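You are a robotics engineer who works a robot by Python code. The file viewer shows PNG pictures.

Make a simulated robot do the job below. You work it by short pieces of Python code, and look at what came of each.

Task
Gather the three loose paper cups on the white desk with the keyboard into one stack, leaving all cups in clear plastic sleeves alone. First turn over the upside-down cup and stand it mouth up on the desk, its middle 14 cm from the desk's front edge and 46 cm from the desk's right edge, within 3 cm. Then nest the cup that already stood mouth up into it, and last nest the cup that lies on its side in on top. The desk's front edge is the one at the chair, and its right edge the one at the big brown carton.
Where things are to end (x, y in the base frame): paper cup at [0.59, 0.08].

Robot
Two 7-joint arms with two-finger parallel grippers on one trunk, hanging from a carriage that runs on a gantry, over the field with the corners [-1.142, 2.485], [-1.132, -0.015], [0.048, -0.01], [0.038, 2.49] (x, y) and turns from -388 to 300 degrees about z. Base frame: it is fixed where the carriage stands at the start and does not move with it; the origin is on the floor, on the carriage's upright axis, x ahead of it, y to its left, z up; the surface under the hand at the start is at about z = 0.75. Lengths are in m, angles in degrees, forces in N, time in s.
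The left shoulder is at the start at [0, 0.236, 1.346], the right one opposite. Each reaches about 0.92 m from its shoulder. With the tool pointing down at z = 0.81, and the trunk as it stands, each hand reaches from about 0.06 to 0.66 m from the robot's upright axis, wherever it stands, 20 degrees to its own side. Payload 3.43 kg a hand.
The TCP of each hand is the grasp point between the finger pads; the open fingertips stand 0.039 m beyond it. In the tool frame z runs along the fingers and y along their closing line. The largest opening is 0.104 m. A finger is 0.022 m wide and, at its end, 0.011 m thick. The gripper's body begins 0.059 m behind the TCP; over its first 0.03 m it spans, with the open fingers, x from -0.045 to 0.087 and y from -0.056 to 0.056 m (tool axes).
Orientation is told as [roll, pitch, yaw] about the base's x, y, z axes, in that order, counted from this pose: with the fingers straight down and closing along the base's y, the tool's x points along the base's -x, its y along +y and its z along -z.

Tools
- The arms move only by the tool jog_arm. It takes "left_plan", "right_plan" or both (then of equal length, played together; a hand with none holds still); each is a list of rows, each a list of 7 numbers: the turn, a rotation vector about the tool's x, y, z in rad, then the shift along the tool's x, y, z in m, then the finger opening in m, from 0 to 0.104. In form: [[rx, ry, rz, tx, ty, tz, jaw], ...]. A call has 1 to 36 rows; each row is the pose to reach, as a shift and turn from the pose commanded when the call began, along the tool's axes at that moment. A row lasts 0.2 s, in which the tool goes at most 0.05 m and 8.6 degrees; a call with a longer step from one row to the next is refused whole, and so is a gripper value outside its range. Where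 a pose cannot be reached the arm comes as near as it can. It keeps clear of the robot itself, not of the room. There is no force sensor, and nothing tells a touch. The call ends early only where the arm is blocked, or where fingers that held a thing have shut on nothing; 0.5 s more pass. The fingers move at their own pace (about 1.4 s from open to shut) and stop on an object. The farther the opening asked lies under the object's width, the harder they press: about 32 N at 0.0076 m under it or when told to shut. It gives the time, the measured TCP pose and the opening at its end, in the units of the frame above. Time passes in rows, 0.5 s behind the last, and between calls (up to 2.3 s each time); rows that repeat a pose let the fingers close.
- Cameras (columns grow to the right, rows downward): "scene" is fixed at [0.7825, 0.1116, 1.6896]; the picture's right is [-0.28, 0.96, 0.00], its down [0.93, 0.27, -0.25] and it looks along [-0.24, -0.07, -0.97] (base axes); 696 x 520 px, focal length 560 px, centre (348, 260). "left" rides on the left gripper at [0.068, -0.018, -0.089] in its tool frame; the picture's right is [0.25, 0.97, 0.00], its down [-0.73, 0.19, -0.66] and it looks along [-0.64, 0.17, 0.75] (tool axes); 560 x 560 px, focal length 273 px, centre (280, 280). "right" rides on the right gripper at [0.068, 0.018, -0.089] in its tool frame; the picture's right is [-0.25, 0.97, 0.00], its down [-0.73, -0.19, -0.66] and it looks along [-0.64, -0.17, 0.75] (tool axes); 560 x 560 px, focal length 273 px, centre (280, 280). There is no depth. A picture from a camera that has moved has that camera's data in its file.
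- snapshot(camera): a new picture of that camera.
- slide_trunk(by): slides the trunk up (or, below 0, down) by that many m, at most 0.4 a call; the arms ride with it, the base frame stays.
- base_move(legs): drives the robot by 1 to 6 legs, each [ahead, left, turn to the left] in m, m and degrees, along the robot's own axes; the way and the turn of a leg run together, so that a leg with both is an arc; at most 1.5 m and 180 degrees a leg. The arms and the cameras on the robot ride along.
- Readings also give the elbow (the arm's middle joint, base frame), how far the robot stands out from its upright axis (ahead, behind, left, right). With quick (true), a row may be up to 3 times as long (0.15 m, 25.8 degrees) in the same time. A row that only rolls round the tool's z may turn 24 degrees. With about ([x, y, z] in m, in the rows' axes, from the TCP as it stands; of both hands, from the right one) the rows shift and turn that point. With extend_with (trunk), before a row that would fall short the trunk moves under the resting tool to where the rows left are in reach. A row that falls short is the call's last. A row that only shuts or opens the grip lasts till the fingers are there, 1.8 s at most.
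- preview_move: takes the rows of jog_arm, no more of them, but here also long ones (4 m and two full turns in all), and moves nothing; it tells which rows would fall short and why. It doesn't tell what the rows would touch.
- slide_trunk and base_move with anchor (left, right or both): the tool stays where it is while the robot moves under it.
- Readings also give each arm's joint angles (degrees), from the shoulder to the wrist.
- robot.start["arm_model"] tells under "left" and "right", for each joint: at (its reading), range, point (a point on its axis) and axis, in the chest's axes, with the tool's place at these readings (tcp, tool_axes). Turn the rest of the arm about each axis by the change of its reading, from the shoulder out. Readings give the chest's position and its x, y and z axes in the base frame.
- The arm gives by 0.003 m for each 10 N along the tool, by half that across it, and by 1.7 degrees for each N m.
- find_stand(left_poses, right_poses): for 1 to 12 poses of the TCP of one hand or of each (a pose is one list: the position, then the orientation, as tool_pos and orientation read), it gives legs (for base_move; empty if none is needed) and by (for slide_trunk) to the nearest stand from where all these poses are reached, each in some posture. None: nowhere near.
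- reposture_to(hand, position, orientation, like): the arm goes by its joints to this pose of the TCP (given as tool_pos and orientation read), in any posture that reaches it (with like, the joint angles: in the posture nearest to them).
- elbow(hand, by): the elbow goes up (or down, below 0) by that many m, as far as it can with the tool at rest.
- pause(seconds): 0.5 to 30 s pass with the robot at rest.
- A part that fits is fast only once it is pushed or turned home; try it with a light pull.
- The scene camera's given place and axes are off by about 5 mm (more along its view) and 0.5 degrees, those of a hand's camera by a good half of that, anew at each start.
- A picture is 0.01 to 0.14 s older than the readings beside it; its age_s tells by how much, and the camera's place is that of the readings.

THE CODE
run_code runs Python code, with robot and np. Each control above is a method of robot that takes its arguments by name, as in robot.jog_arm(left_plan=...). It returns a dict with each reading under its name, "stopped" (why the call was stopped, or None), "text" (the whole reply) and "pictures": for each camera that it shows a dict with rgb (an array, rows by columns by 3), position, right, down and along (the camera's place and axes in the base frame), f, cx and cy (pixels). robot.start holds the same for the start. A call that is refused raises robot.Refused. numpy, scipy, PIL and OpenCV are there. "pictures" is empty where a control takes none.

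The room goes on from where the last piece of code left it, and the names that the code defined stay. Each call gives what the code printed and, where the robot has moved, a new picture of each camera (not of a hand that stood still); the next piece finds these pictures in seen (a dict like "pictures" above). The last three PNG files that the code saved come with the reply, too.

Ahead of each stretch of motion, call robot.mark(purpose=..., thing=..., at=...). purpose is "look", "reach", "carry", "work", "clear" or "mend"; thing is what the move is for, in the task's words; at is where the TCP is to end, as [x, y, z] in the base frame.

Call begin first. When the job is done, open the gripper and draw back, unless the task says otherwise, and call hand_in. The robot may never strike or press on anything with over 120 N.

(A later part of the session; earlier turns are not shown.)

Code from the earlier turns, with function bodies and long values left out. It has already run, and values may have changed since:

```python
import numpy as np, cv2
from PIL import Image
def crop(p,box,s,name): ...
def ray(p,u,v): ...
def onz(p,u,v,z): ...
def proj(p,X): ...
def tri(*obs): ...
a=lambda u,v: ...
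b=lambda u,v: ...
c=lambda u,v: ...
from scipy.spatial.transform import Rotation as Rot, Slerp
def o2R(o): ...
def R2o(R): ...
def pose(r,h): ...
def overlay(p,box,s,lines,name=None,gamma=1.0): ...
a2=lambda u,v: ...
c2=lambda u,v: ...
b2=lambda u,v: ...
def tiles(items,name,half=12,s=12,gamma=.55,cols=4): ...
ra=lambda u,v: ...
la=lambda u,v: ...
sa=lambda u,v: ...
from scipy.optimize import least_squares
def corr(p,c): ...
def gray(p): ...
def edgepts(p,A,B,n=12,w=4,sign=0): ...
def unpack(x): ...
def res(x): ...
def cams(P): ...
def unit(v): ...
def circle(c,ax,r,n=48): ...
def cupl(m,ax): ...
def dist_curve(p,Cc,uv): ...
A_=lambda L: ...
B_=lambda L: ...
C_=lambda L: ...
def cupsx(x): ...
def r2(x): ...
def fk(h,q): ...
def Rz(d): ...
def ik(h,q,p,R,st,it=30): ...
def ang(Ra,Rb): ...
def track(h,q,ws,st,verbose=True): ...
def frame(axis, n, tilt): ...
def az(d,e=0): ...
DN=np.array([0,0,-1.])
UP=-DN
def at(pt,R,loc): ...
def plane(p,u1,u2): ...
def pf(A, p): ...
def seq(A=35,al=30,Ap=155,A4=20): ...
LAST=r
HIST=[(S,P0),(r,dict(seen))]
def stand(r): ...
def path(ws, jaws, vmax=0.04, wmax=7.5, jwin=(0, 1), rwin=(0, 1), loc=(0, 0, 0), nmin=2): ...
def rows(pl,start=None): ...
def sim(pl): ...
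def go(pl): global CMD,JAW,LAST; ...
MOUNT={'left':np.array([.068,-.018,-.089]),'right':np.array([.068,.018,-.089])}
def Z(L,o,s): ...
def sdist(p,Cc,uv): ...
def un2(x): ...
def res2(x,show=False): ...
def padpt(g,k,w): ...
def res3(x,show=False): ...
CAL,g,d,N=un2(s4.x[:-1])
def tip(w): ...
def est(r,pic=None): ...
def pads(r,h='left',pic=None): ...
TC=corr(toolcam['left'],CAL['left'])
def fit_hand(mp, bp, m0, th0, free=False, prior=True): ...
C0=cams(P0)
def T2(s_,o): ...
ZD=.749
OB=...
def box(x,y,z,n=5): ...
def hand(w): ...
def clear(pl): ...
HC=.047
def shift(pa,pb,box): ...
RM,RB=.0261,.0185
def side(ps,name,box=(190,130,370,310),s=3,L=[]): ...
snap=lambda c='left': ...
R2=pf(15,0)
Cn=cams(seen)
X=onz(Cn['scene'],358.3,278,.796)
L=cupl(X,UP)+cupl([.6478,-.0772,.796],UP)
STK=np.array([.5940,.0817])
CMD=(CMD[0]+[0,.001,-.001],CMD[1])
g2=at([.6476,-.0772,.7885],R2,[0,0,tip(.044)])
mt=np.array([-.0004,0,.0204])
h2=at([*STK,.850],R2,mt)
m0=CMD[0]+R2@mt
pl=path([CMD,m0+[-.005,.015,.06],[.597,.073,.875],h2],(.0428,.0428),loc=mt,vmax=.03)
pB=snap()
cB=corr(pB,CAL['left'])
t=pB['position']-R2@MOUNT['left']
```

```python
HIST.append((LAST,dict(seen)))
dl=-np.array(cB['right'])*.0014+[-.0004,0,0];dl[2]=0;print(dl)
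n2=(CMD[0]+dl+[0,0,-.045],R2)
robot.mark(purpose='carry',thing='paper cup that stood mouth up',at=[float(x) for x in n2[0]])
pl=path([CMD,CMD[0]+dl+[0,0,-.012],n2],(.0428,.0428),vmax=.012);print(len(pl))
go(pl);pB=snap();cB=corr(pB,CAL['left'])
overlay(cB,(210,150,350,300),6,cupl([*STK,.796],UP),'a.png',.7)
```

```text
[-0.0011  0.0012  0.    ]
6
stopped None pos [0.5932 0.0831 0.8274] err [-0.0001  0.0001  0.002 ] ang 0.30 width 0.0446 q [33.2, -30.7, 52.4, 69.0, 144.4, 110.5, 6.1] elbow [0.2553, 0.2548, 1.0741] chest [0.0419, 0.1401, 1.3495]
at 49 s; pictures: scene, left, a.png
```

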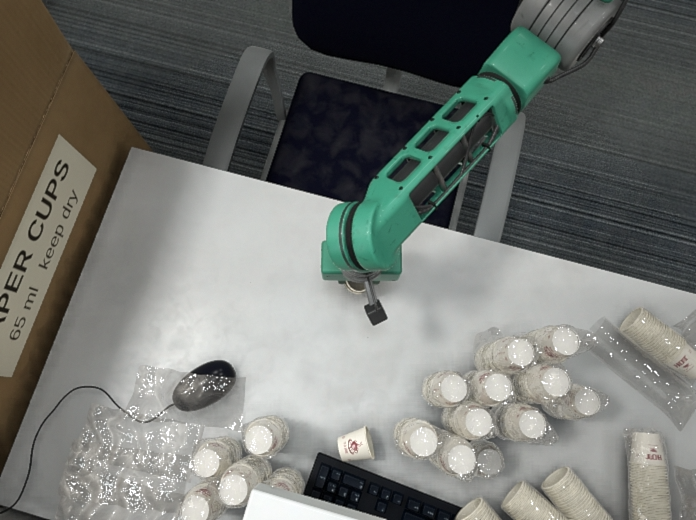

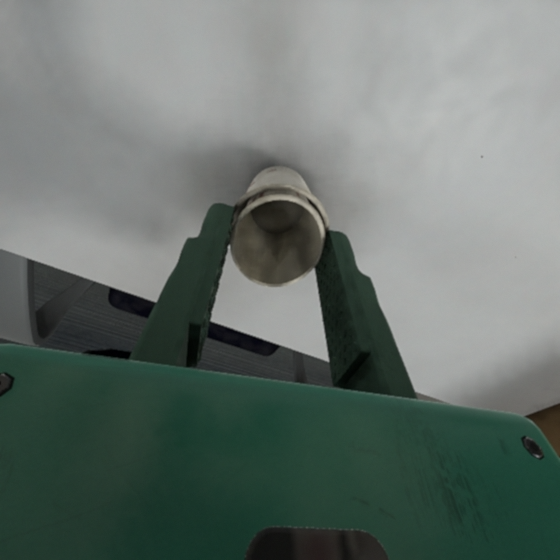

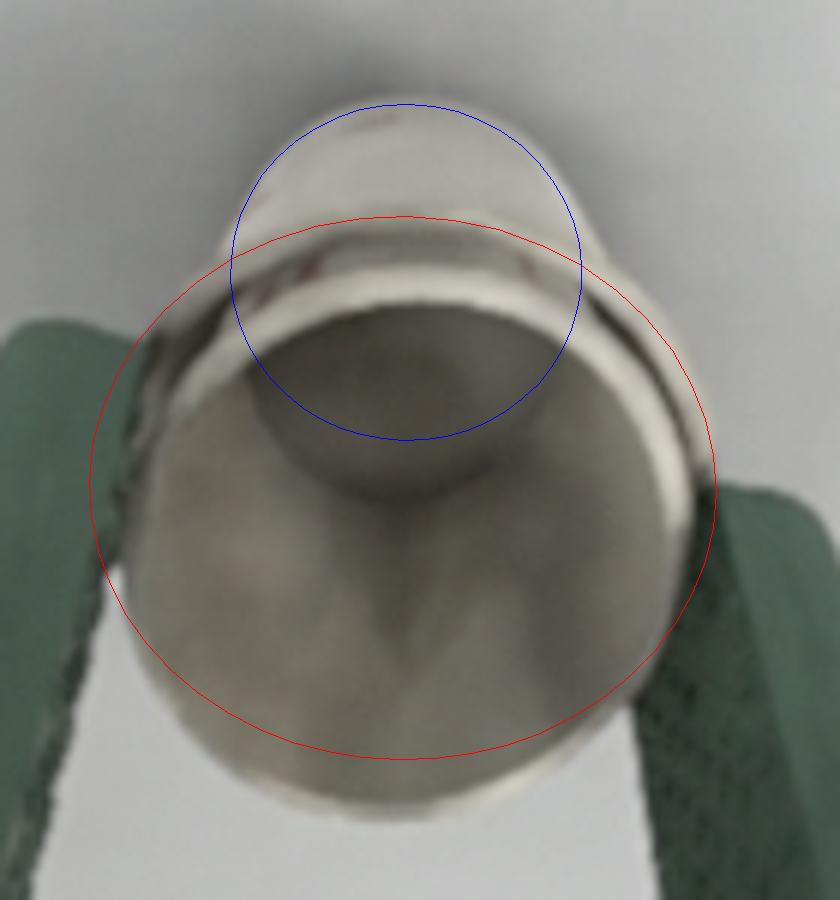

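```python
HIST.append((LAST,dict(seen)))
robot.mark(purpose='clear',thing='paper cup that stood mouth up',at=[float(x) for x in CMD[0]+[0,0,.03]])
go([(CMD[0],R2,.066)]);pB=snap();cB=corr(pB,CAL['left']);print(est(LAST,pB)-CMD[0])
overlay(cB,(210,150,350,300),6,[],'a.png',.7)
# keyboard front edge and the lying cup, from the close views taken earlier
V={i:cams(HIST[i][1])['left'] for i in(2,3,4,5)}
print('kb bottom corner',tri((V[2],380+115/7,140+503/7),(V[3],380+260/5,200+293/5),(V[4],340+470/5,412/5),(V[5],970/5,598/5)))
print('kb top corner',tri((V[3],380+252/5,200+355/5),(V[5],975/5,535/5)))
print('enter key front top',tri((V[3],380+320/5,200+480/5),(V[5],912/5,345/5)))
for uv in[(380+115/7,140+503/7),(380+380/7,140+500/7),(380+1100/7,140+495/7),(380+1250/7,140+493/7)]: print(onz(V[2],*uv,ZD))
for uv in[(319,452.5),(400,482.5),(460,505)]: print(onz(C0['scene'],*uv,.757))
ob3=[('m',V[2],Z([(1030,141),(1027,746)],(380,140),7)),('b',V[2],Z([(440,354),(393,520),(455,703)],(380,140),7)),
 ('m',V[5],Z([(25,94),(235,742)],(0,0),5)),('b',V[5],Z([(630,292),(683,480),(698,680)],(0,0),5)),
 ('b',V[3],Z([(610,192),(576,360),(605,522)],(380,200),5)),
 ('m',C0['scene'],A_([(727,880),(771,1046),(767,955)])),('b',C0['scene'],A_([(589,940),(615,1057),(594,1000)]))]
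def f3(x):
    ax=az(x[3]*1000,x[4]*1000)
    return np.concatenate([sdist(c_,circle(x[:3],ax,RM) if k=='m' else circle(x[:3]-ax*HC,ax,RB),uv) for k,c_,uv in ob3])
s5=least_squares(f3,[.8367,.1673,.7746,.1184,.0094],x_scale=.001);print(s5.x,np.round(s5.fun,1))
```

```text
stopped None pos [0.5923 0.0836 0.8261] err [-0.001   0.0006  0.0007] ang 0.37 width 0.0661 q [33.2, -30.8, 52.3, 69.1, 144.4, 110.4, 6.1] elbow [0.2566, 0.2522, 1.0716] chest [0.0418, 0.1403, 1.3495]
[-0.0007  0.0004  0.0008]
kb bottom corner (array([0.8742, 0.0947, 0.7523]), [array([-0.9,  1.9]), array([1.6, 1.7]), array([-0.7,  2. ]), array([-0.6,  1.7])])
kb top corner (array([0.8824, 0.0949, 0.7566]), [array([ 0.8, -0. ]), array([0.7, 0.1])])
enter key front top (array([0.8952, 0.1055, 0.7703]), [array([0.2, 0. ]), array([0.2, 0. ])])
[0.8763 0.0958 0.749 ]
[0.8773 0.1254 0.749 ]
[0.8805 0.198  0.749 ]
[0.8809 0.2117 0.749 ]
[0.8736 0.0955 0.757 ]
[0.882  0.2297 0.757 ]
[0.8885 0.3271 0.757 ]
[0.8361 0.1661 0.7762 0.1208 0.0117] [ 3.3 -0.4  1.6 -1.6 -0.9 -2.3 -0.8  3.6  0.   0.9  2.4  0.4  0.1 -0.4  0.6  1.7 -0.3 -0.5 -1.3]
at 50 s; pictures: scene, left, a.png
```

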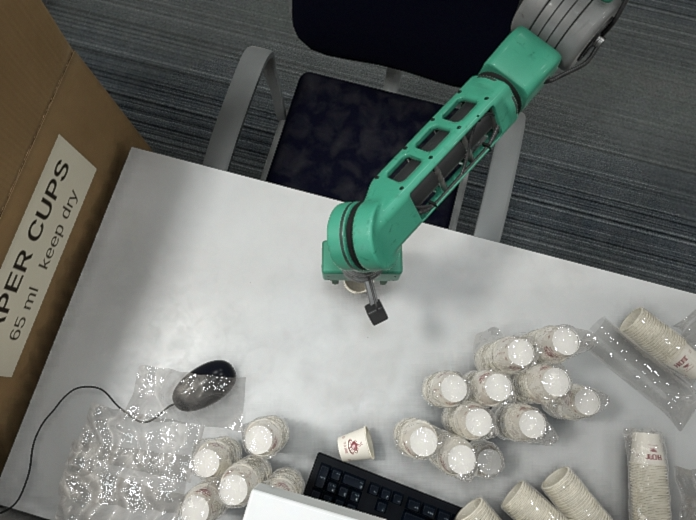

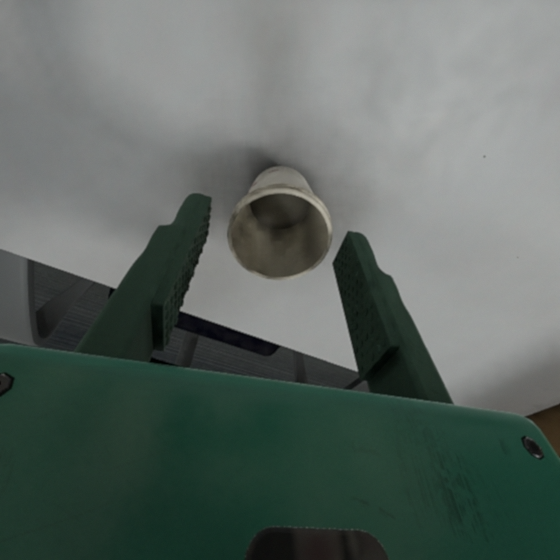

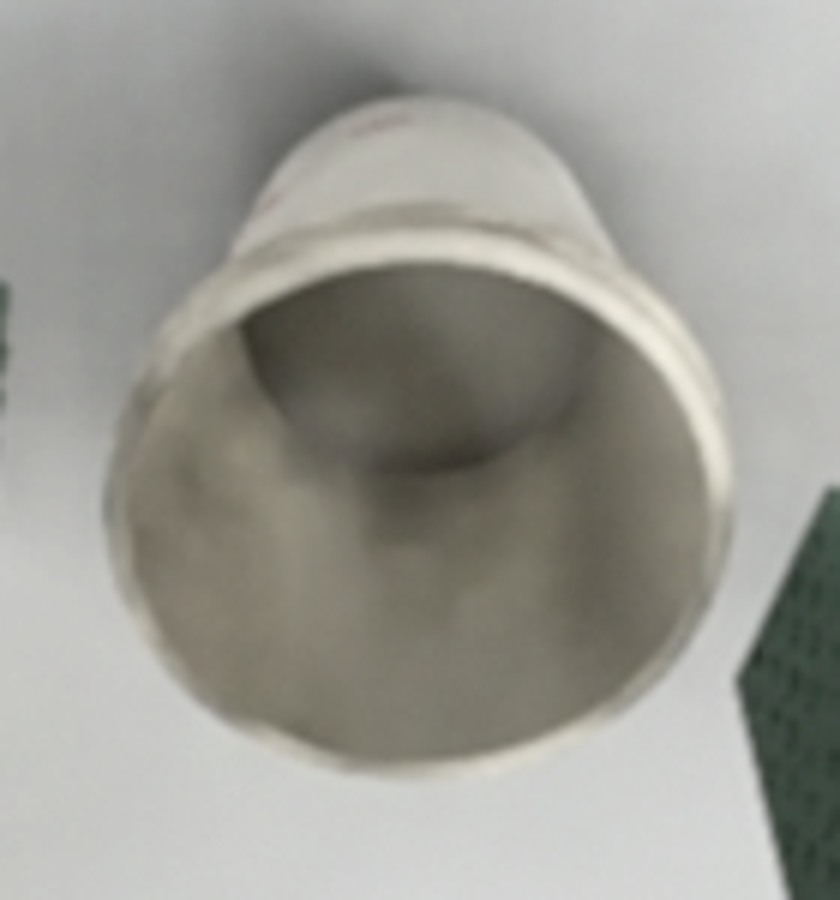

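```python
HIST.append((LAST,dict(seen)))
def intool(i):
    r,P=HIST[i];c_=corr(P['scene'],CAL['scene']);t=est(r,P['left']);R=pose(r,'left')[1]
    return dict(c_,position=R.T@(c_['position']-t),right=R.T@c_['right'],down=R.T@c_['down'],along=R.T@c_['along'])
print([(i,h[0]['clock']) for i,h in enumerate(HIST)])
cc,e=tri((intool(4),348.5,194),(intool(5),318.5,330),(intool(7),375,223),(intool(13),250,317),(intool(15),376,309));print(cc,e)
def edges(c,M,h):
    out=[]
    for a_ in range(3):
        for s1 in(-1,1):
            for s2_ in(-1,1):
                v=np.zeros((2,3));v[:,a_]=[-1,1];v[:,(a_+1)%3]=s1;v[:,(a_+2)%3]=s2_;out.append((np.array(c)+(v*h)@M.T,'red'))
    return out
Mc=np.stack([TC['right'],TC['down'],TC['along']],1)
L=edges(cc,Mc,[.0125]*3)+edges([0,0,-.085],np.eye(3),[.022,.056,.026])+[(circle([0,0,-.125],UP,.034),'yellow')]
ims=[overlay(intool(4),(285,150,385,250),6,L),overlay(intool(13),(195,235,295,335),6,L),overlay(intool(2),(260,290,360,390),6,L),overlay(intool(1),(170,0,270,100),6,L)]
o=Image.new('RGB',(1200,1200))
for i,im in enumerate(ims): o.paste(im,(600*(i%2),600*(i//2)))
o.save('a.png')
L=[(circle([.8085,.228,z],UP,r_),c_) for z,r_,c_ in[(.75,.027,'blue'),(.852,.027,'red'),(.90,.0185,'lime')]]+[(circle([.728,.255,z],UP,r_),c_) for z,r_,c_ in[(.75,.027,'blue'),(.837,.027,'red'),(.884,.0185,'lime')]]
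overlay(C0['scene'],(330,355,480,475),8,L,'b.png');overlay(C0['left'],(180,270,310,390),7,L,'c.png')
```

```text
[(0, 0.0), (1, 3.0), (2, 6.4), (3, 8.7), (4, 13.8), (5, 17.8), (6, 21.3), (7, 25.3), (8, 27.0), (9, 30.6), (10, 33.6), (11, 35.7), (12, 38.9), (13, 42.0), (14, 45.1), (15, 47.3), (16, 48.9), (17, 50.1)]
[ 0.0756 -0.0196 -0.1004] [array([-0.1, -0.1]), array([-0.6,  0.5]), array([ 1. , -0.3]), array([-0.1, -0.1]), array([-0.4, -0. ])]
at 50 s; pictures: a.png, b.png, c.png
```

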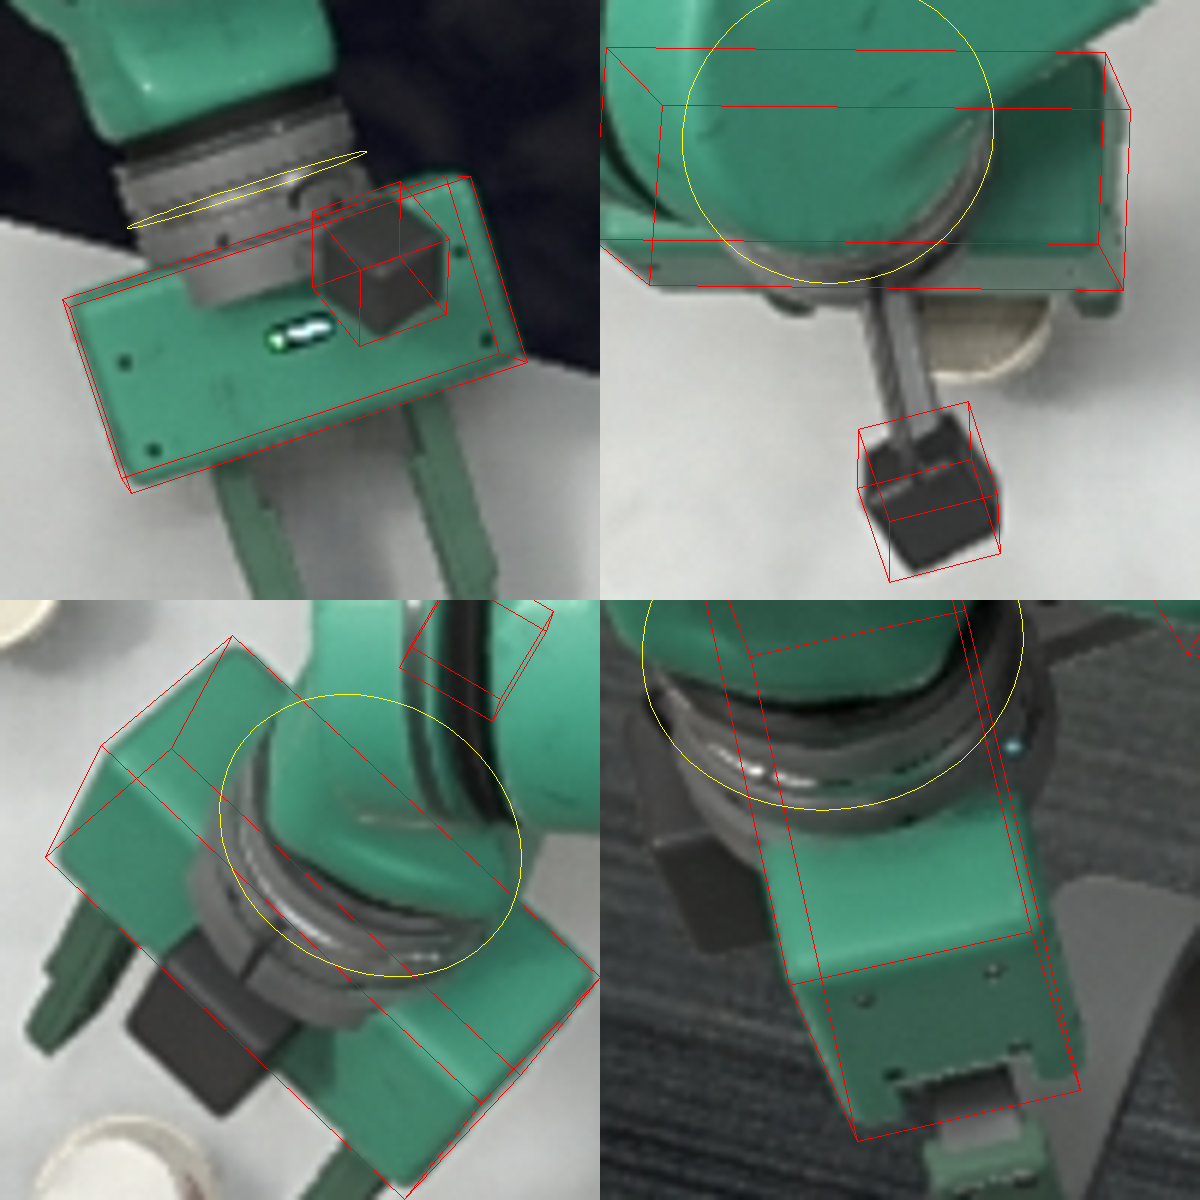

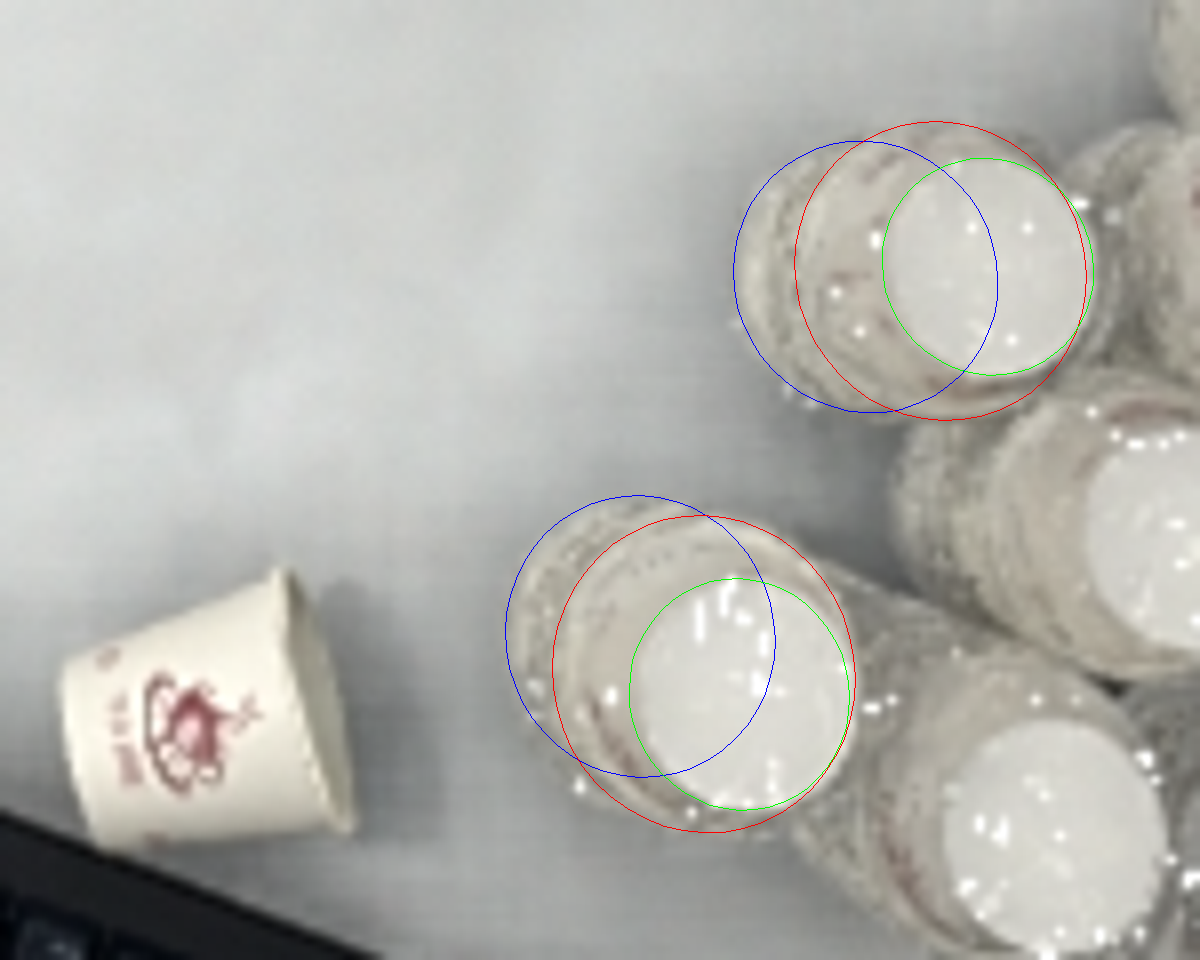

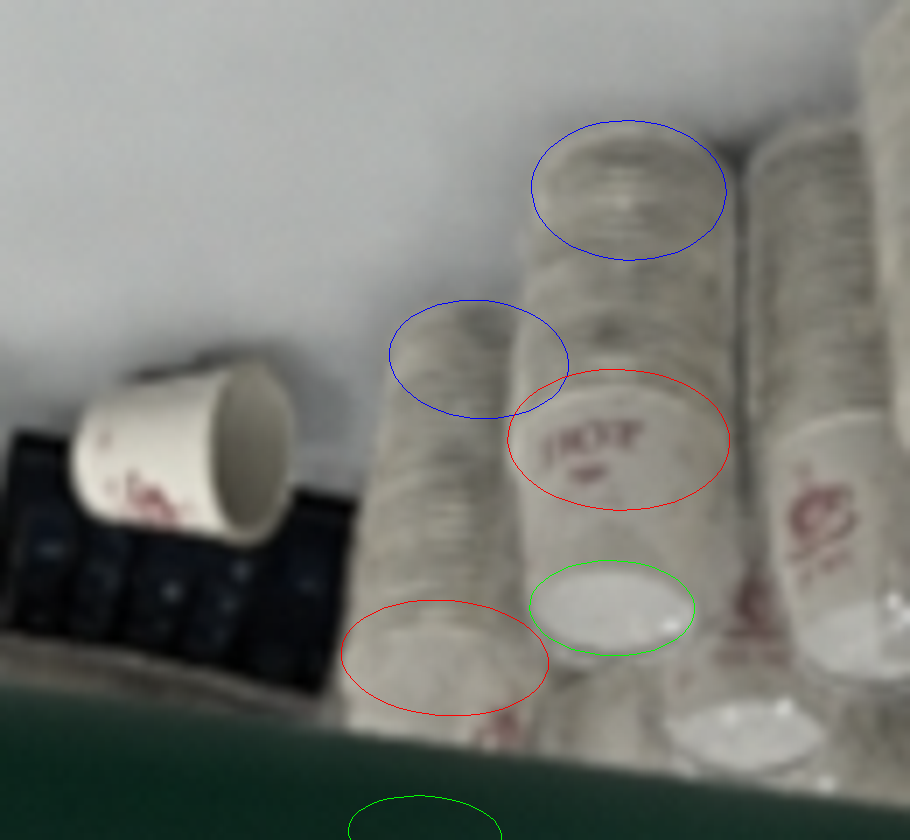

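```python
OB['S0']=(.8085,.228,.028,.908);OB['S1']=(.728,.255,.028,.888);OB['stack']=(*STK,.0262,.802)
camP=box((-.0125,.0125),(-.0125,.0125),(-.0125,.0125),5)@Mc.T+cc
stalk=np.concatenate([box((-.004,.004),(-.008,.008),(-.008,.008),3)+np.array([.03,-.008,-.12])*(1-s)+np.array([.07,-.019,-.112])*s for s in np.linspace(0,1,6)])
def hand(w):
    t=tip(w);F=np.r_[box((-.011,.011),(w/2,w/2+.011),(t-.02,t)),box((-.011,.011),(w/2,w/2+.016),(-.06,t-.02))]
    th=np.linspace(0,6.28,24);ring=lambda r,z:np.c_[r*np.cos(th),r*np.sin(th),z+0*th]
    return {'f+':F,'f-':F*[1,-1,1],'body':box((-.023,.024),(-.057,.057),(-.112,-.059),9),'conn':box((-.045,-.02),(-.017,.017),(-.12,-.059)),'cam':camP,'stalk':stalk,'wrist':np.r_[ring(.036,-.10),ring(.036,-.13),ring(.04,-.16),ring(.06,-.19),ring(.06,-.22)]}
def kbd(W):
    e=W[:,0]-(.874+.062*(W[:,1]-.095));ey=np.maximum(.093-W[:,1],0)
    return min(np.sqrt(np.maximum(-e,0)**2+ey**2+np.maximum(W[:,2]-.760,0)**2).min(),np.sqrt(np.maximum(.014-e,0)**2+ey**2+np.maximum(W[:,2]-.774,0)**2).min())
def clear(pl,n_=7):
    best={}
    for i,(p,R,j) in enumerate(pl):
        for k,Q in hand(j).items():
            W=Q@R.T+p;D={'kbd':kbd(W)};m=W[:,0]>.44
            if m.any(): D['desk']=W[m,2].min()-ZD
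            for n,(x,y,r,z) in OB.items(): D[n]=np.hypot(np.maximum(np.hypot(W[:,0]-x,W[:,1]-y)-r,0),np.maximum(W[:,2]-z,0)).min()
            for n,v in D.items():
                if v<best.get((k,n),(9,))[0]: best[(k,n)]=(float(v),i)
    o=sorted(best.items(),key=lambda x:x[1][0])[:n_];print('; '.join('%s/%s %.1f@%d'%(*k,v[0]*1000,v[1]) for k,v in o));return o[0][1][0]
M3=np.array([.8364,.1667,.7752]);A3=az(119.5,9.8)
def grasp3(phi,beta,xo=-.002,depth=.0065):
    # beta: tool's slope below the horizontal once the cup is upright
    dn=unit(DN-A3*(A3@DN));lat=np.cross(dn,A3);f=np.radians(phi);z0=dn*np.cos(f)+lat*np.sin(f)
    R=frame(z0,A3,beta);return at(M3,R,[xo,0,tip(.044)-depth])
for phi in(12,16,20):
    for beta in(0,4,9):
        G=grasp3(phi,beta);print(phi,beta,end=': ');clear([(*G,.062)])
```

```text
12 0: f-/desk 6.6@0; cam/S0 7.5@0; f+/kbd 12.7@0; stalk/S0 16.6@0; f+/desk 21.6@0; wrist/S0 27.9@0; body/S0 28.1@0
12 4: cam/S0 5.8@0; f-/desk 7.2@0; f+/kbd 13.2@0; stalk/S0 13.5@0; wrist/S0 19.7@0; f+/desk 22.1@0; body/S0 22.3@0
12 9: cam/S0 3.8@0; f-/desk 7.9@0; cam/S1 9.6@0; stalk/S0 9.8@0; wrist/S0 9.9@0; f+/kbd 13.8@0; body/S0 15.1@0
16 0: f-/desk 4.0@0; cam/S0 14.4@0; f+/kbd 14.9@0; f+/desk 23.8@0; stalk/S0 24.5@0; body/S0 28.0@0; cam/S1 30.9@0
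16 4: f-/desk 4.5@0; cam/S0 12.7@0; f+/kbd 14.7@0; cam/S1 20.2@0; stalk/S0 21.3@0; body/S0 22.2@0; wrist/S0 23.3@0
16 9: f-/desk 5.2@0; cam/S1 7.0@0; cam/S0 10.8@0; wrist/S0 13.1@0; f+/kbd 14.6@0; body/S0 15.1@0; stalk/S0 17.4@0
20 0: f-/desk 1.5@0; f+/kbd 15.5@0; cam/S0 21.1@0; f+/desk 26.1@0; body/S0 28.4@0; cam/S1 28.6@0; f-/S0 32.0@0
20 4: f-/desk 2.0@0; f+/kbd 15.5@0; cam/S1 17.8@0; cam/S0 19.3@0; body/S0 22.6@0; f+/desk 26.6@0; wrist/S0 26.9@0
20 9: f-/desk 2.6@0; cam/S1 4.7@0; body/S0 15.4@0; f+/kbd 15.5@0; wrist/S0 17.3@0; cam/S0 17.5@0; stalk/S0 24.9@0
at 50 s; pictures: none, as the robot has not moved
```

```python
CMD=(CMD[0]+[0,0,.0007],CMD[1])
G3=grasp3(16,4);R3=G3[1];pre3=(G3[0]-R3[:,2]*.045,R3)
def mk(**k): return path([CMD,CMD[0]+[0,0,.05],[.72,.10,.90],pre3[0]-R3[:,2]*.06,pre3],(.066,.062),jwin=(.5,.51),rwin=(.08,.85),**k)
pl=mk();sim(pl)
if clear(mk(vmax=.008,wmax=1.5))>.005:
    robot.mark(purpose='reach',thing='paper cup lying on its side',at=[float(x) for x in G3[0]])
    go(pl);pB=snap();cB=corr(pB,CAL['left']);print(est(LAST,pB)-CMD[0],pB['position']-R3@MOUNT['left']-CMD[0])
    overlay(cB,(200,140,360,300),6,cupl(M3,A3),'a.png',.7)
```

```text
sim 18 rows; min [ 33. -32.  28.  44. 130.  96.   4.] max [ 44.  16.  56.  70. 143. 117. 106.] end [ 44.  16.  28.  44. 136.  96. 106.] err 0.0000
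f+/stack 5.4@0; f-/stack 8.2@0; body/S0 27.2@81; cam/S0 30.0@81; f+/S0 32.7@81; f-/S0 44.0@81; f-/desk 47.6@81
stopped None pos [0.8226 0.1541 0.8389] err [-0.      0.0001 -0.0002] ang 0.31 width 0.0617 q [44.1, 17.0, 25.7, 44.4, 135.4, 96.3, 106.0] elbow [0.4244, 0.2048, 1.1046] chest [0.0418, 0.1402, 1.3495]
[ 0.0007 -0.0002 -0.0001] [ 0.0017 -0.0008 -0.    ]
at 54 s; pictures: scene, left, a.png
```

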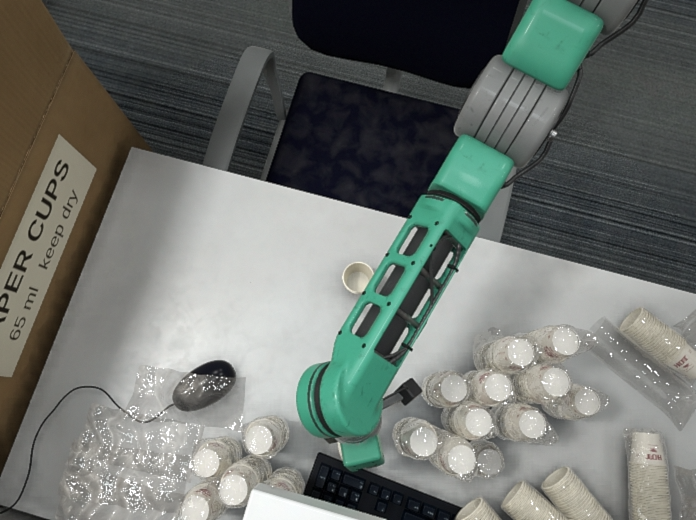

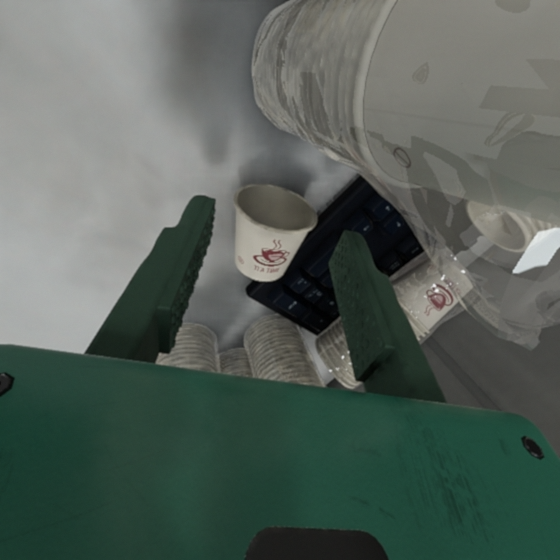

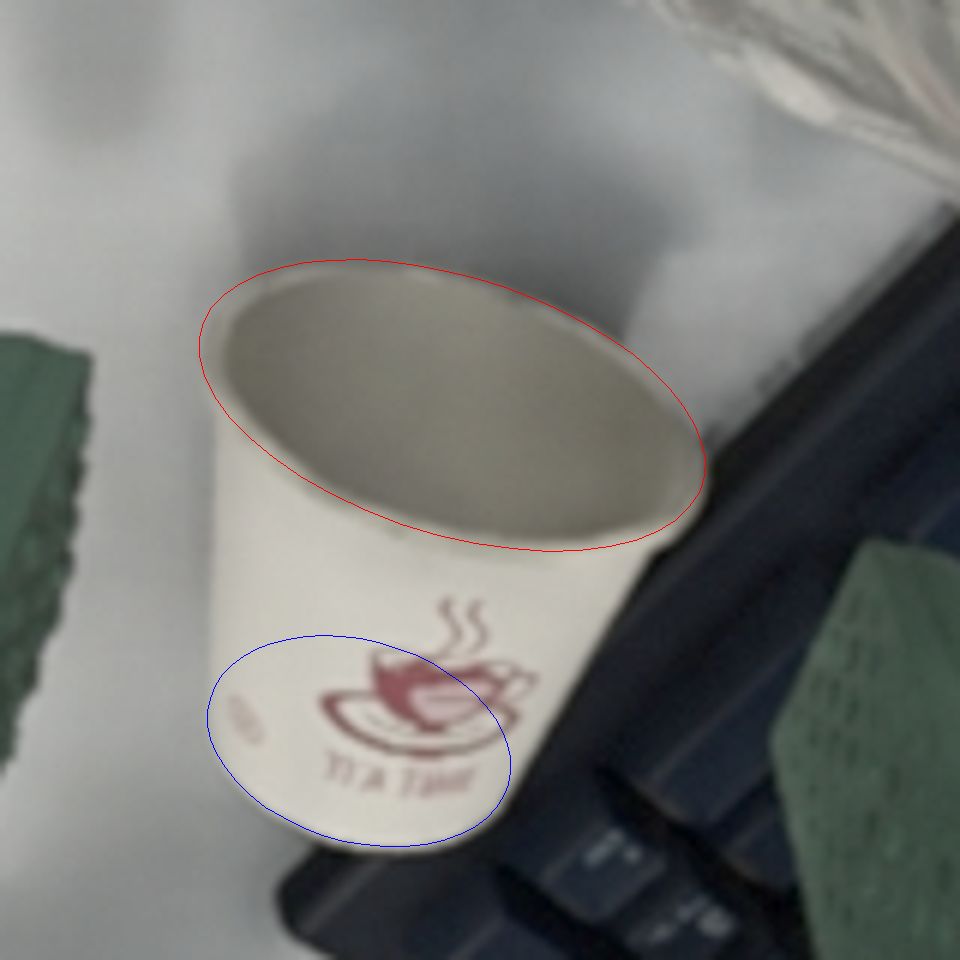

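```python
HIST.append((LAST,dict(seen)))
def vis(L,c_): 
    L=np.array(L);return [(L[i:i+2],'red') for i in range(len(L)-1) if ((L[i:i+2]-c_['position'])@c_['along']).min()>.005]
L=sum([vis(circle([.8085,.228,z],UP,r_),cB) for z,r_ in[(.75,.028),(.80,.028),(.856,.028),(.903,.0185),(.908,.028)]],[])
overlay(cB,(0,0,560,560),2,L,'a.png')
print(cB['position'])
```

```text
[0.7594 0.1875 0.9266]
at 54 s; pictures: a.png
```

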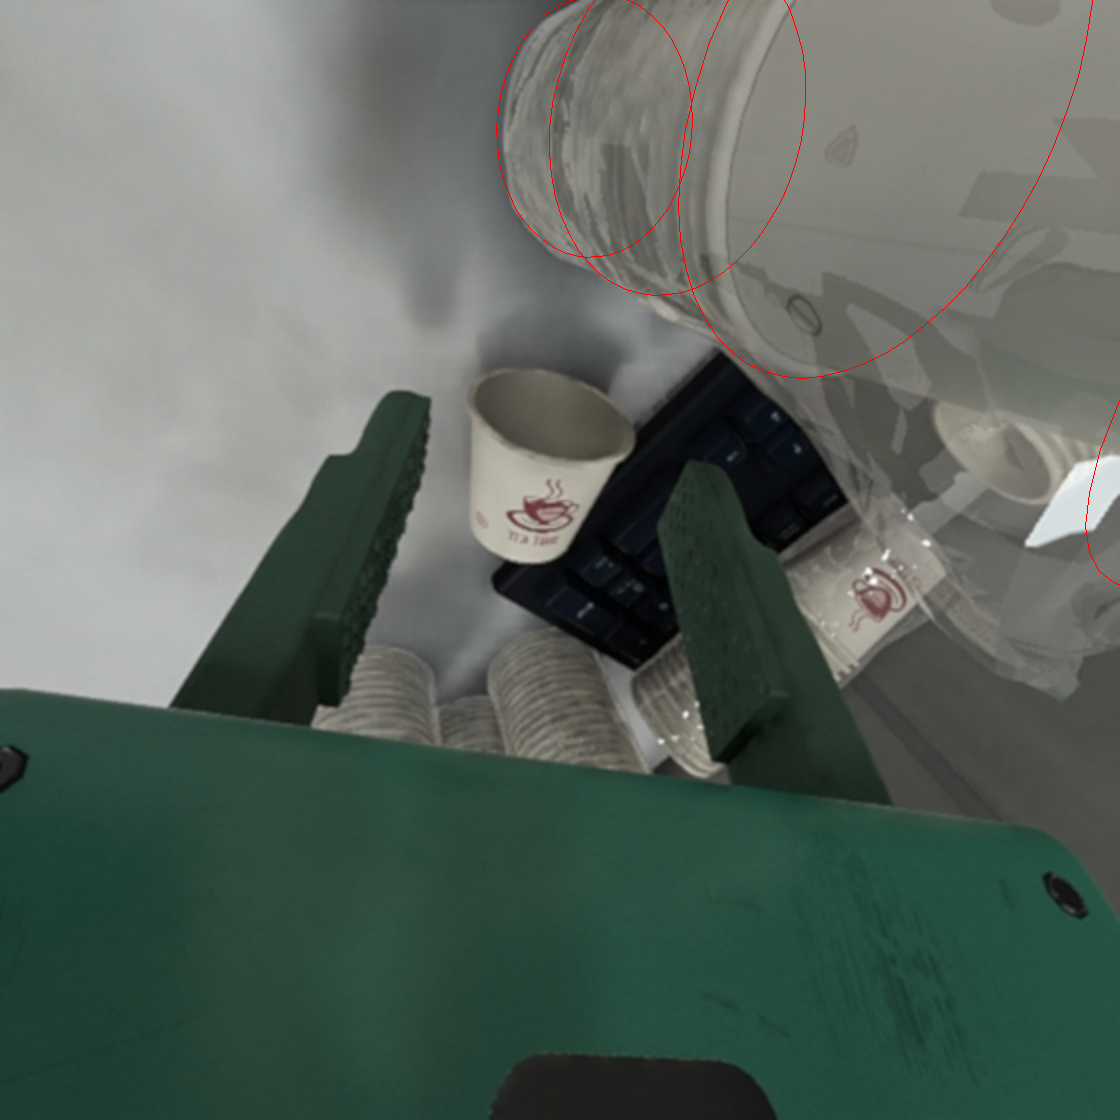

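```python
CMD=(CMD[0]+[.001,-.0003,0],CMD[1])
G3=(G3[0]-R3[:,0]*.0005,R3)
pl=path([CMD,G3],(.062,.062),vmax=.014);clear(pl)
if go(pl+[(G3[0],R3,.0428)]):
    pA=snap()
    robot.mark(purpose='carry',thing='paper cup lying on its side',at=[.574,.072,.815])
    go(path([CMD,(CMD[0]-R3[:,2]*.014,R3)],(.0428,.0428)));pB=snap()
    mt=R3.T@(M3-G3[0]);axt3=R3.T@A3;print(mt,axt3)
    side([pA,pB],'a.png',box=(190,180,370,360),s=4,L=cupl(mt,axt3))
```

```text
f-/desk 4.5@4; cam/S0 12.7@4; f+/kbd 14.5@4; cam/S1 20.6@4; stalk/S0 21.4@4; body/S0 22.7@4; wrist/S0 23.7@4
stopped None pos [0.8316 0.1639 0.7957] err [ 0.0001  0.0006 -0.0003] ang 0.38 width 0.0448 q [45.3, 23.1, 18.4, 38.3, 139.0, 86.6, 110.7] elbow [0.4371, 0.2064, 1.1018] chest [0.0419, 0.1402, 1.3495]
stopped None pos [0.8285 0.1593 0.8112] err [-0.0003 -0.001   0.0018] ang 0.22 width 0.0446 q [44.8, 20.5, 21.1, 41.0, 137.8, 90.1, 109.0] elbow [0.4337, 0.2106, 1.1027] chest [0.0419, 0.1402, 1.3495]
[-0.0015 -0.      0.0216] [ 0.9976 -0.     -0.0698]
at 57 s; pictures: scene, left, a.png
```

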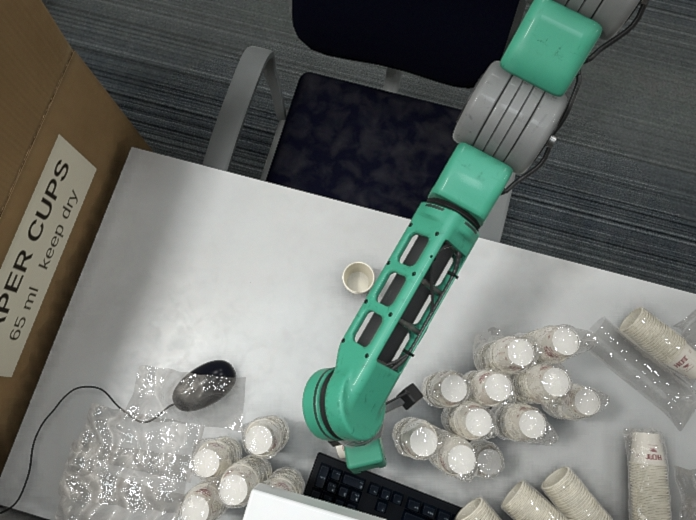

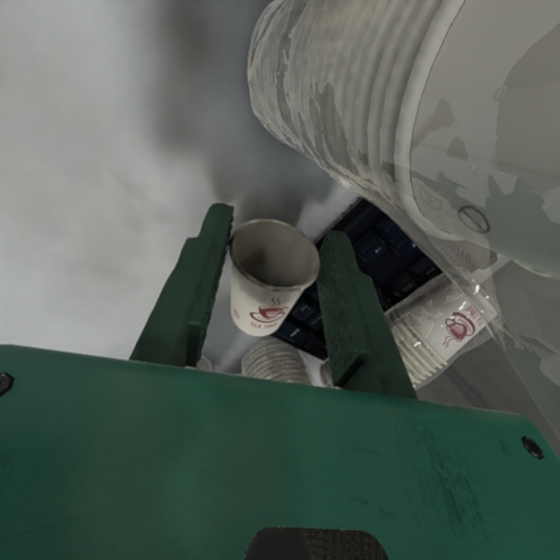

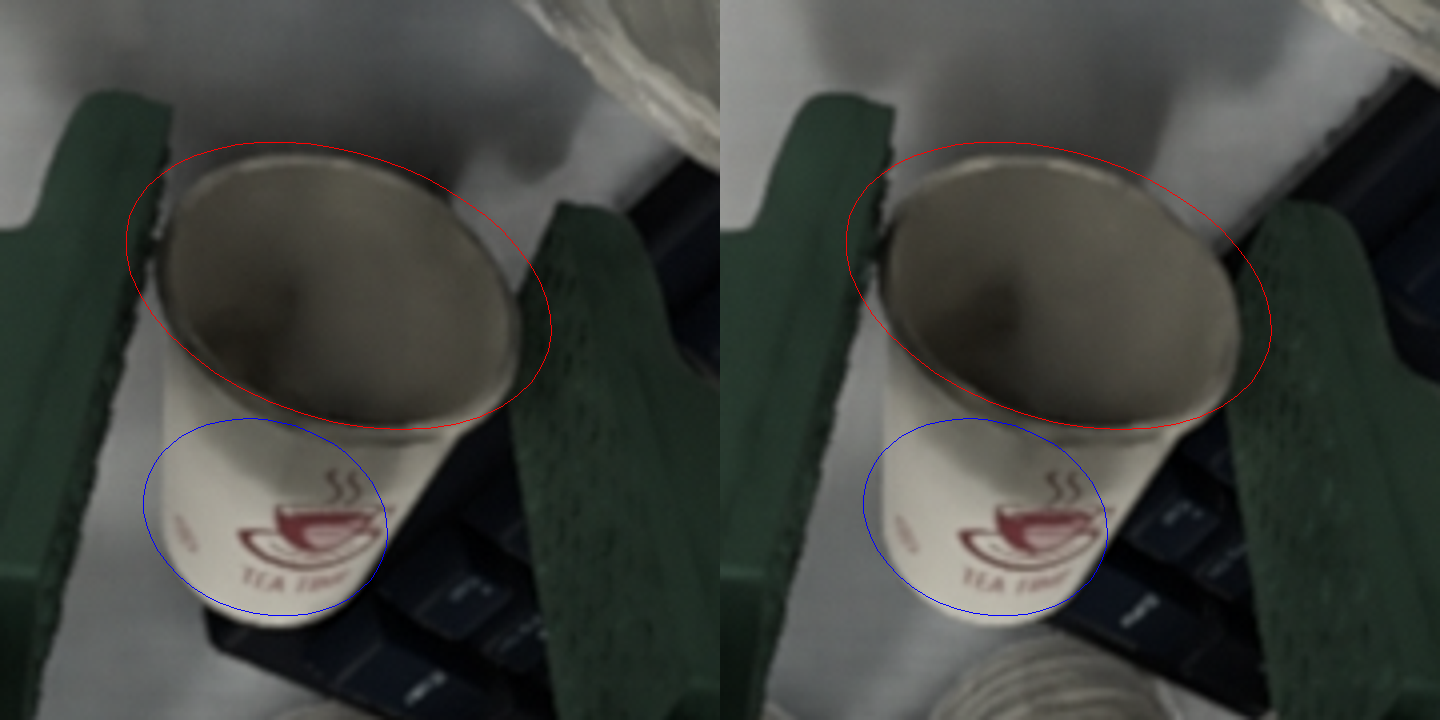

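```python
HIST.append((LAST,dict(seen)));Cn=cams(seen)
mp=Z([(157,270),(175,200),(230,162),(300,153),(400,172),(480,235),(520,320),(500,400),(400,438),(290,420),(200,358)],(190,180),4)
bp=Z([(165,530),(200,595),(275,627),(340,607),(378,555)],(190,180),4)
def sq(Cc,s): return Cc*[1,s,1]
def f(x):
    ax=np.array([np.sin(x[3])*np.cos(x[4]),np.sin(x[4]),np.cos(x[3])*np.cos(x[4])])
    return np.r_[np.array(sdist(TC,sq(circle(x[:3],ax,RM),x[5]),mp)+sdist(TC,sq(circle(x[:3]-ax*HC,ax,RB),x[5]),bp))/.6,x[1]/.0007,(x[5]-.855)/.01,(x[0]+.0015)/.002,(x[2]-.0216)/.002]
s6=least_squares(f,[-.0015,0,.0216,np.radians(94),0,.855],x_scale=.001);x=s6.x;print(x,np.degrees(x[3:5]),np.round(s6.fun,1))
mt=x[:3].copy();axt3=np.array([np.sin(x[3])*np.cos(x[4]),np.sin(x[4]),np.cos(x[3])*np.cos(x[4])])
X=onz(Cn['scene'],357.8,277.5,.800);print(X)
overlay(Cn['scene'],(330,250,390,310),12,[(circle(X,UP,RM),'red')],'a.png')
R4=pf(12,86);v=np.cross(R4@axt3,UP);print(np.degrees(v));R4=Rot.from_rotvec(v*.8).as_matrix()@R4
h3=at([X[0],X[1],.8555],R4,mt);m0=CMD[0]+R3@mt
def mk(**k): return path([CMD,m0-R3[:,2]*.075,[.72,.10,.91],[.60,.083,.905],h3],(.0428,.0428),loc=mt,rwin=(.1,.92),**k)
pl=mk();sim(pl);clear(mk(vmax=.008,wmax=1.5))
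print([np.round(p+R@(mt-axt3*HC),3) for p,R,j in pl])
```

```text
[-0.0016  0.      0.0199  1.6392 -0.0145  0.8573] [93.9176 -0.8324] [-0.3  1.1  0.9 -0.2  0.9 -1.7 -2.   1.6  0.1 -0.  -0.6 -0.2 -0.3  0.2  0.   1.9  0.1  0.2 -0.1 -0.8]
[0.5942 0.0807 0.8   ]
[0.8313 0.0925 0.    ]
sim 20 rows; min [ -2. -40.  24.  44.  62.  85.  83.] max [ 45.  18.  42.  77. 137. 107. 107.] end [ -2. -38.  33.  71.  62.  88.  87.] err 0.0000
cam/S0 17.6@0; body/S0 24.6@0; f-/desk 27.4@0; stalk/S0 28.2@0; wrist/S0 28.8@0; f+/S0 29.9@0; cam/S1 32.0@0
[array([0.853, 0.119, 0.799]), array([0.842, 0.11 , 0.828]), array([0.823, 0.099, 0.851]), array([0.806, 0.091, 0.861]), array([0.79 , 0.085, 0.866]), array([0.775, 0.08 , 0.869]), array([0.761, 0.076, 0.87 ]), array([0.747, 0.073, 0.871]), array([0.734, 0.072, 0.871]), array([0.721, 0.071, 0.87 ]), array([0.708, 0.071, 0.869]), array([0.696, 0.071, 0.868]), array([0.682, 0.072, 0.867]), array([0.669, 0.074, 0.865]), array([0.655, 0.076, 0.863]), array([0.641, 0.078, 0.86 ]), array([0.627, 0.08 , 0.855]), array([0.613, 0.082, 0.846]), array([0.598, 0.082, 0.825]), array([0.594, 0.081, 0.809])]
at 57 s; pictures: a.png
```

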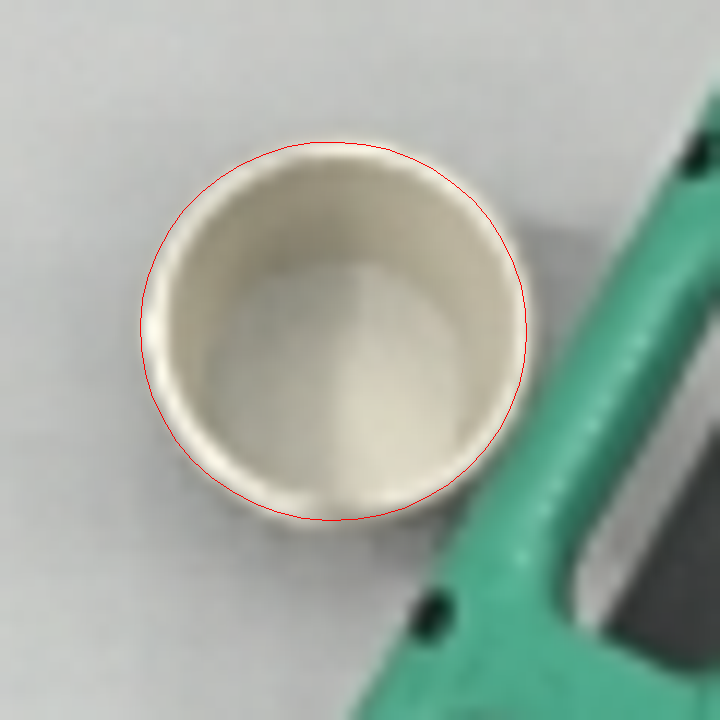

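```python
STK=np.array([.5946,.0812]);OB['stack']=(*STK,.0262,.802)
h3=at([*STK,.856],R4,mt)
robot.mark(purpose='carry',thing='paper cup lying on its side',at=[float(x) for x in h3[0]-[0,0,.043]])
go(mk(vmax=.034));pB=snap();cB=corr(pB,CAL['left']);sB=corr(snap('scene'),CAL['scene'])
t=pB['position']-R4@MOUNT['left'];print(est(LAST,pB)-CMD[0],t-CMD[0])
L=[(circle([*STK,.800],UP,RM),'red'),(circle([*STK,.749],UP,RB),'red'),(circle(t+R4@mt-[0,0,.056],UP,RM),'lime'),(sq(circle(mt,axt3,RM),.857)@R4.T+t,'yellow'),(sq(circle(mt-axt3*HC,axt3,RB),.857)@R4.T+t,'blue')]
overlay(cB,(190,205,350,405),5,L,'a.png');overlay(sB,(325,245,395,315),12,L,'b.png')
```

```text
stopped None pos [0.5746 0.0793 0.8605] err [-0.0007  0.0022  0.0015] ang 0.31 width 0.0446 q [-2.0, -37.4, 31.2, 73.2, 61.8, 87.3, 86.7] elbow [0.2085, 0.3257, 1.0577] chest [0.0419, 0.1402, 1.3495]
[-0.0002  0.0016  0.0006] [ 0.0007  0.0014 -0.    ]
at 62 s; pictures: scene, left, a.png, b.png
```

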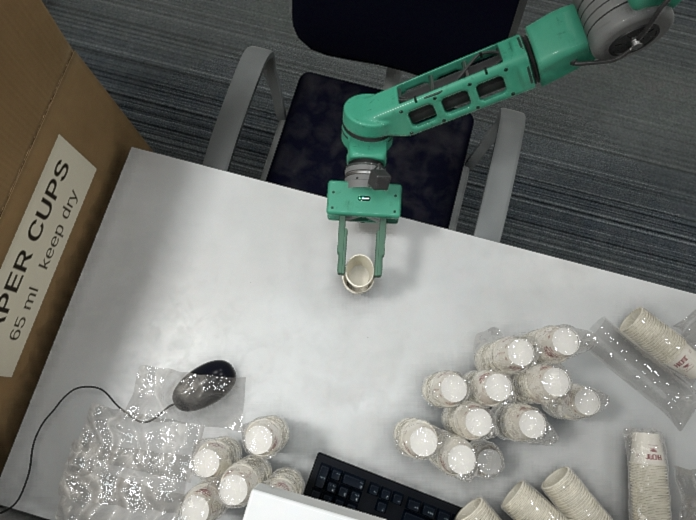

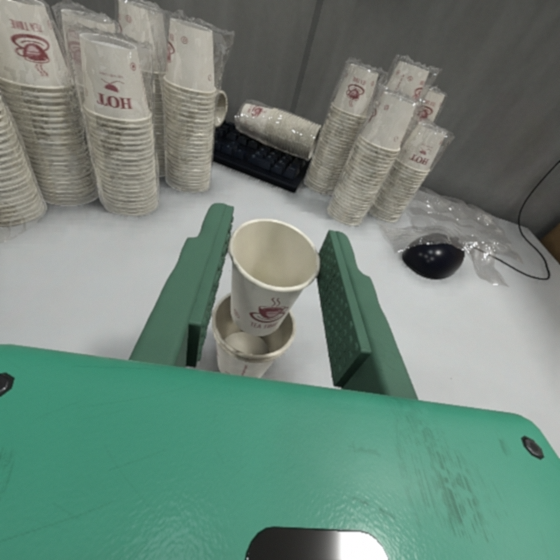

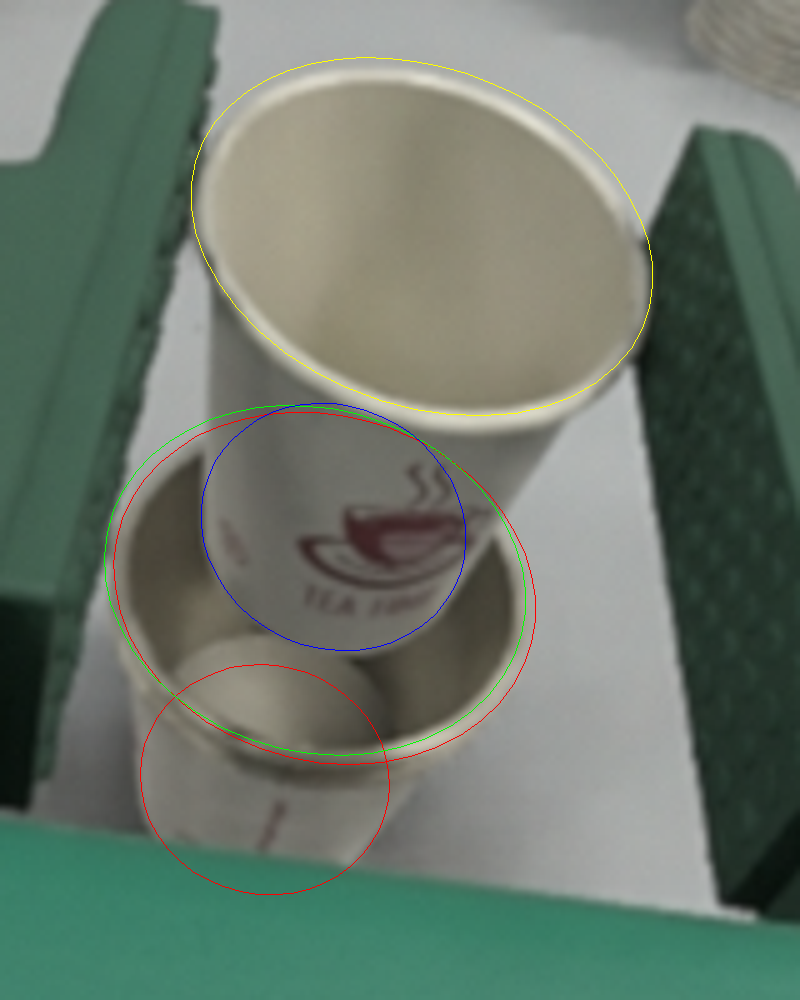

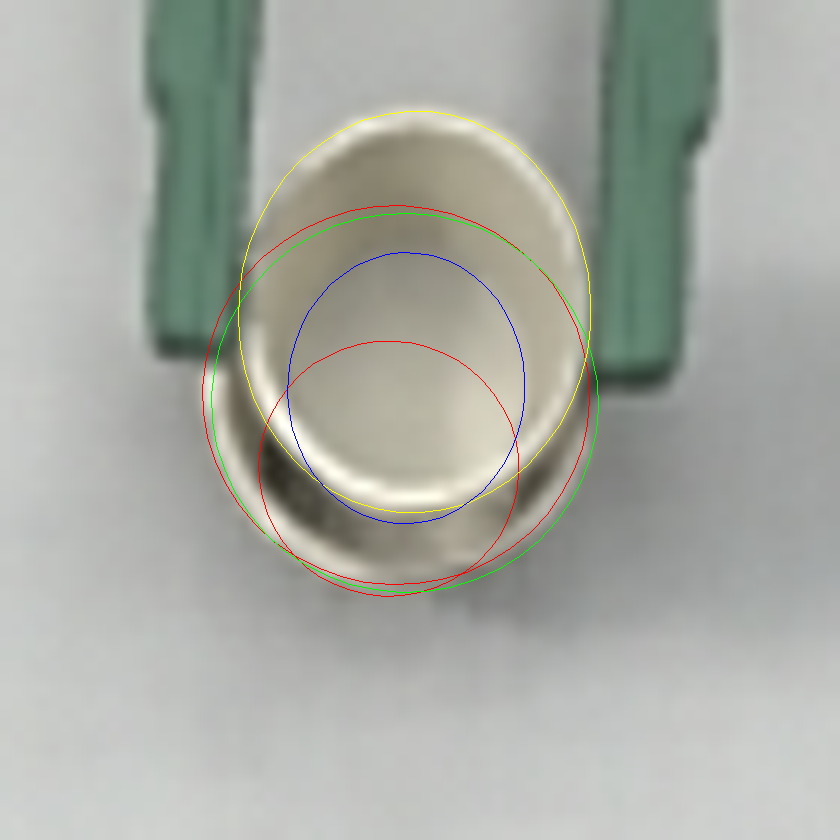

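```python
HIST.append((LAST,dict(seen)))
dl=np.array([-.0003,-.0011,0])
n3=(CMD[0]+dl+[0,0,-.0435],R4)
pl=path([CMD,CMD[0]+dl+[0,0,-.012],n3],(.0428,.0428),vmax=.012);clear(pl)
go(pl);pB=snap();cB=corr(pB,CAL['left']);print(est(LAST,pB)-CMD[0])
overlay(cB,(190,195,350,365),6,[(circle([*STK,.800],UP,RM),'red'),(circle([*STK,.749],UP,RB),'red')],'a.png',.8)
```

```text
f+/stack 0.3@5; f-/stack 0.9@5; conn/desk 25.5@5; wrist/desk 37.7@5; body/desk 46.9@5; f+/desk 53.2@5; f-/desk 53.9@5
stopped None pos [0.5735 0.0759 0.8153] err [-0.0015 -0.0001 -0.0002] ang 0.25 width 0.0446 q [-2.5, -30.5, 26.6, 64.7, 59.9, 88.4, 92.6] elbow [0.2183, 0.3066, 1.0469] chest [0.0419, 0.1402, 1.3495]
[-0.0011  0.0001 -0.0007]
at 63 s; pictures: scene, left, a.png
```

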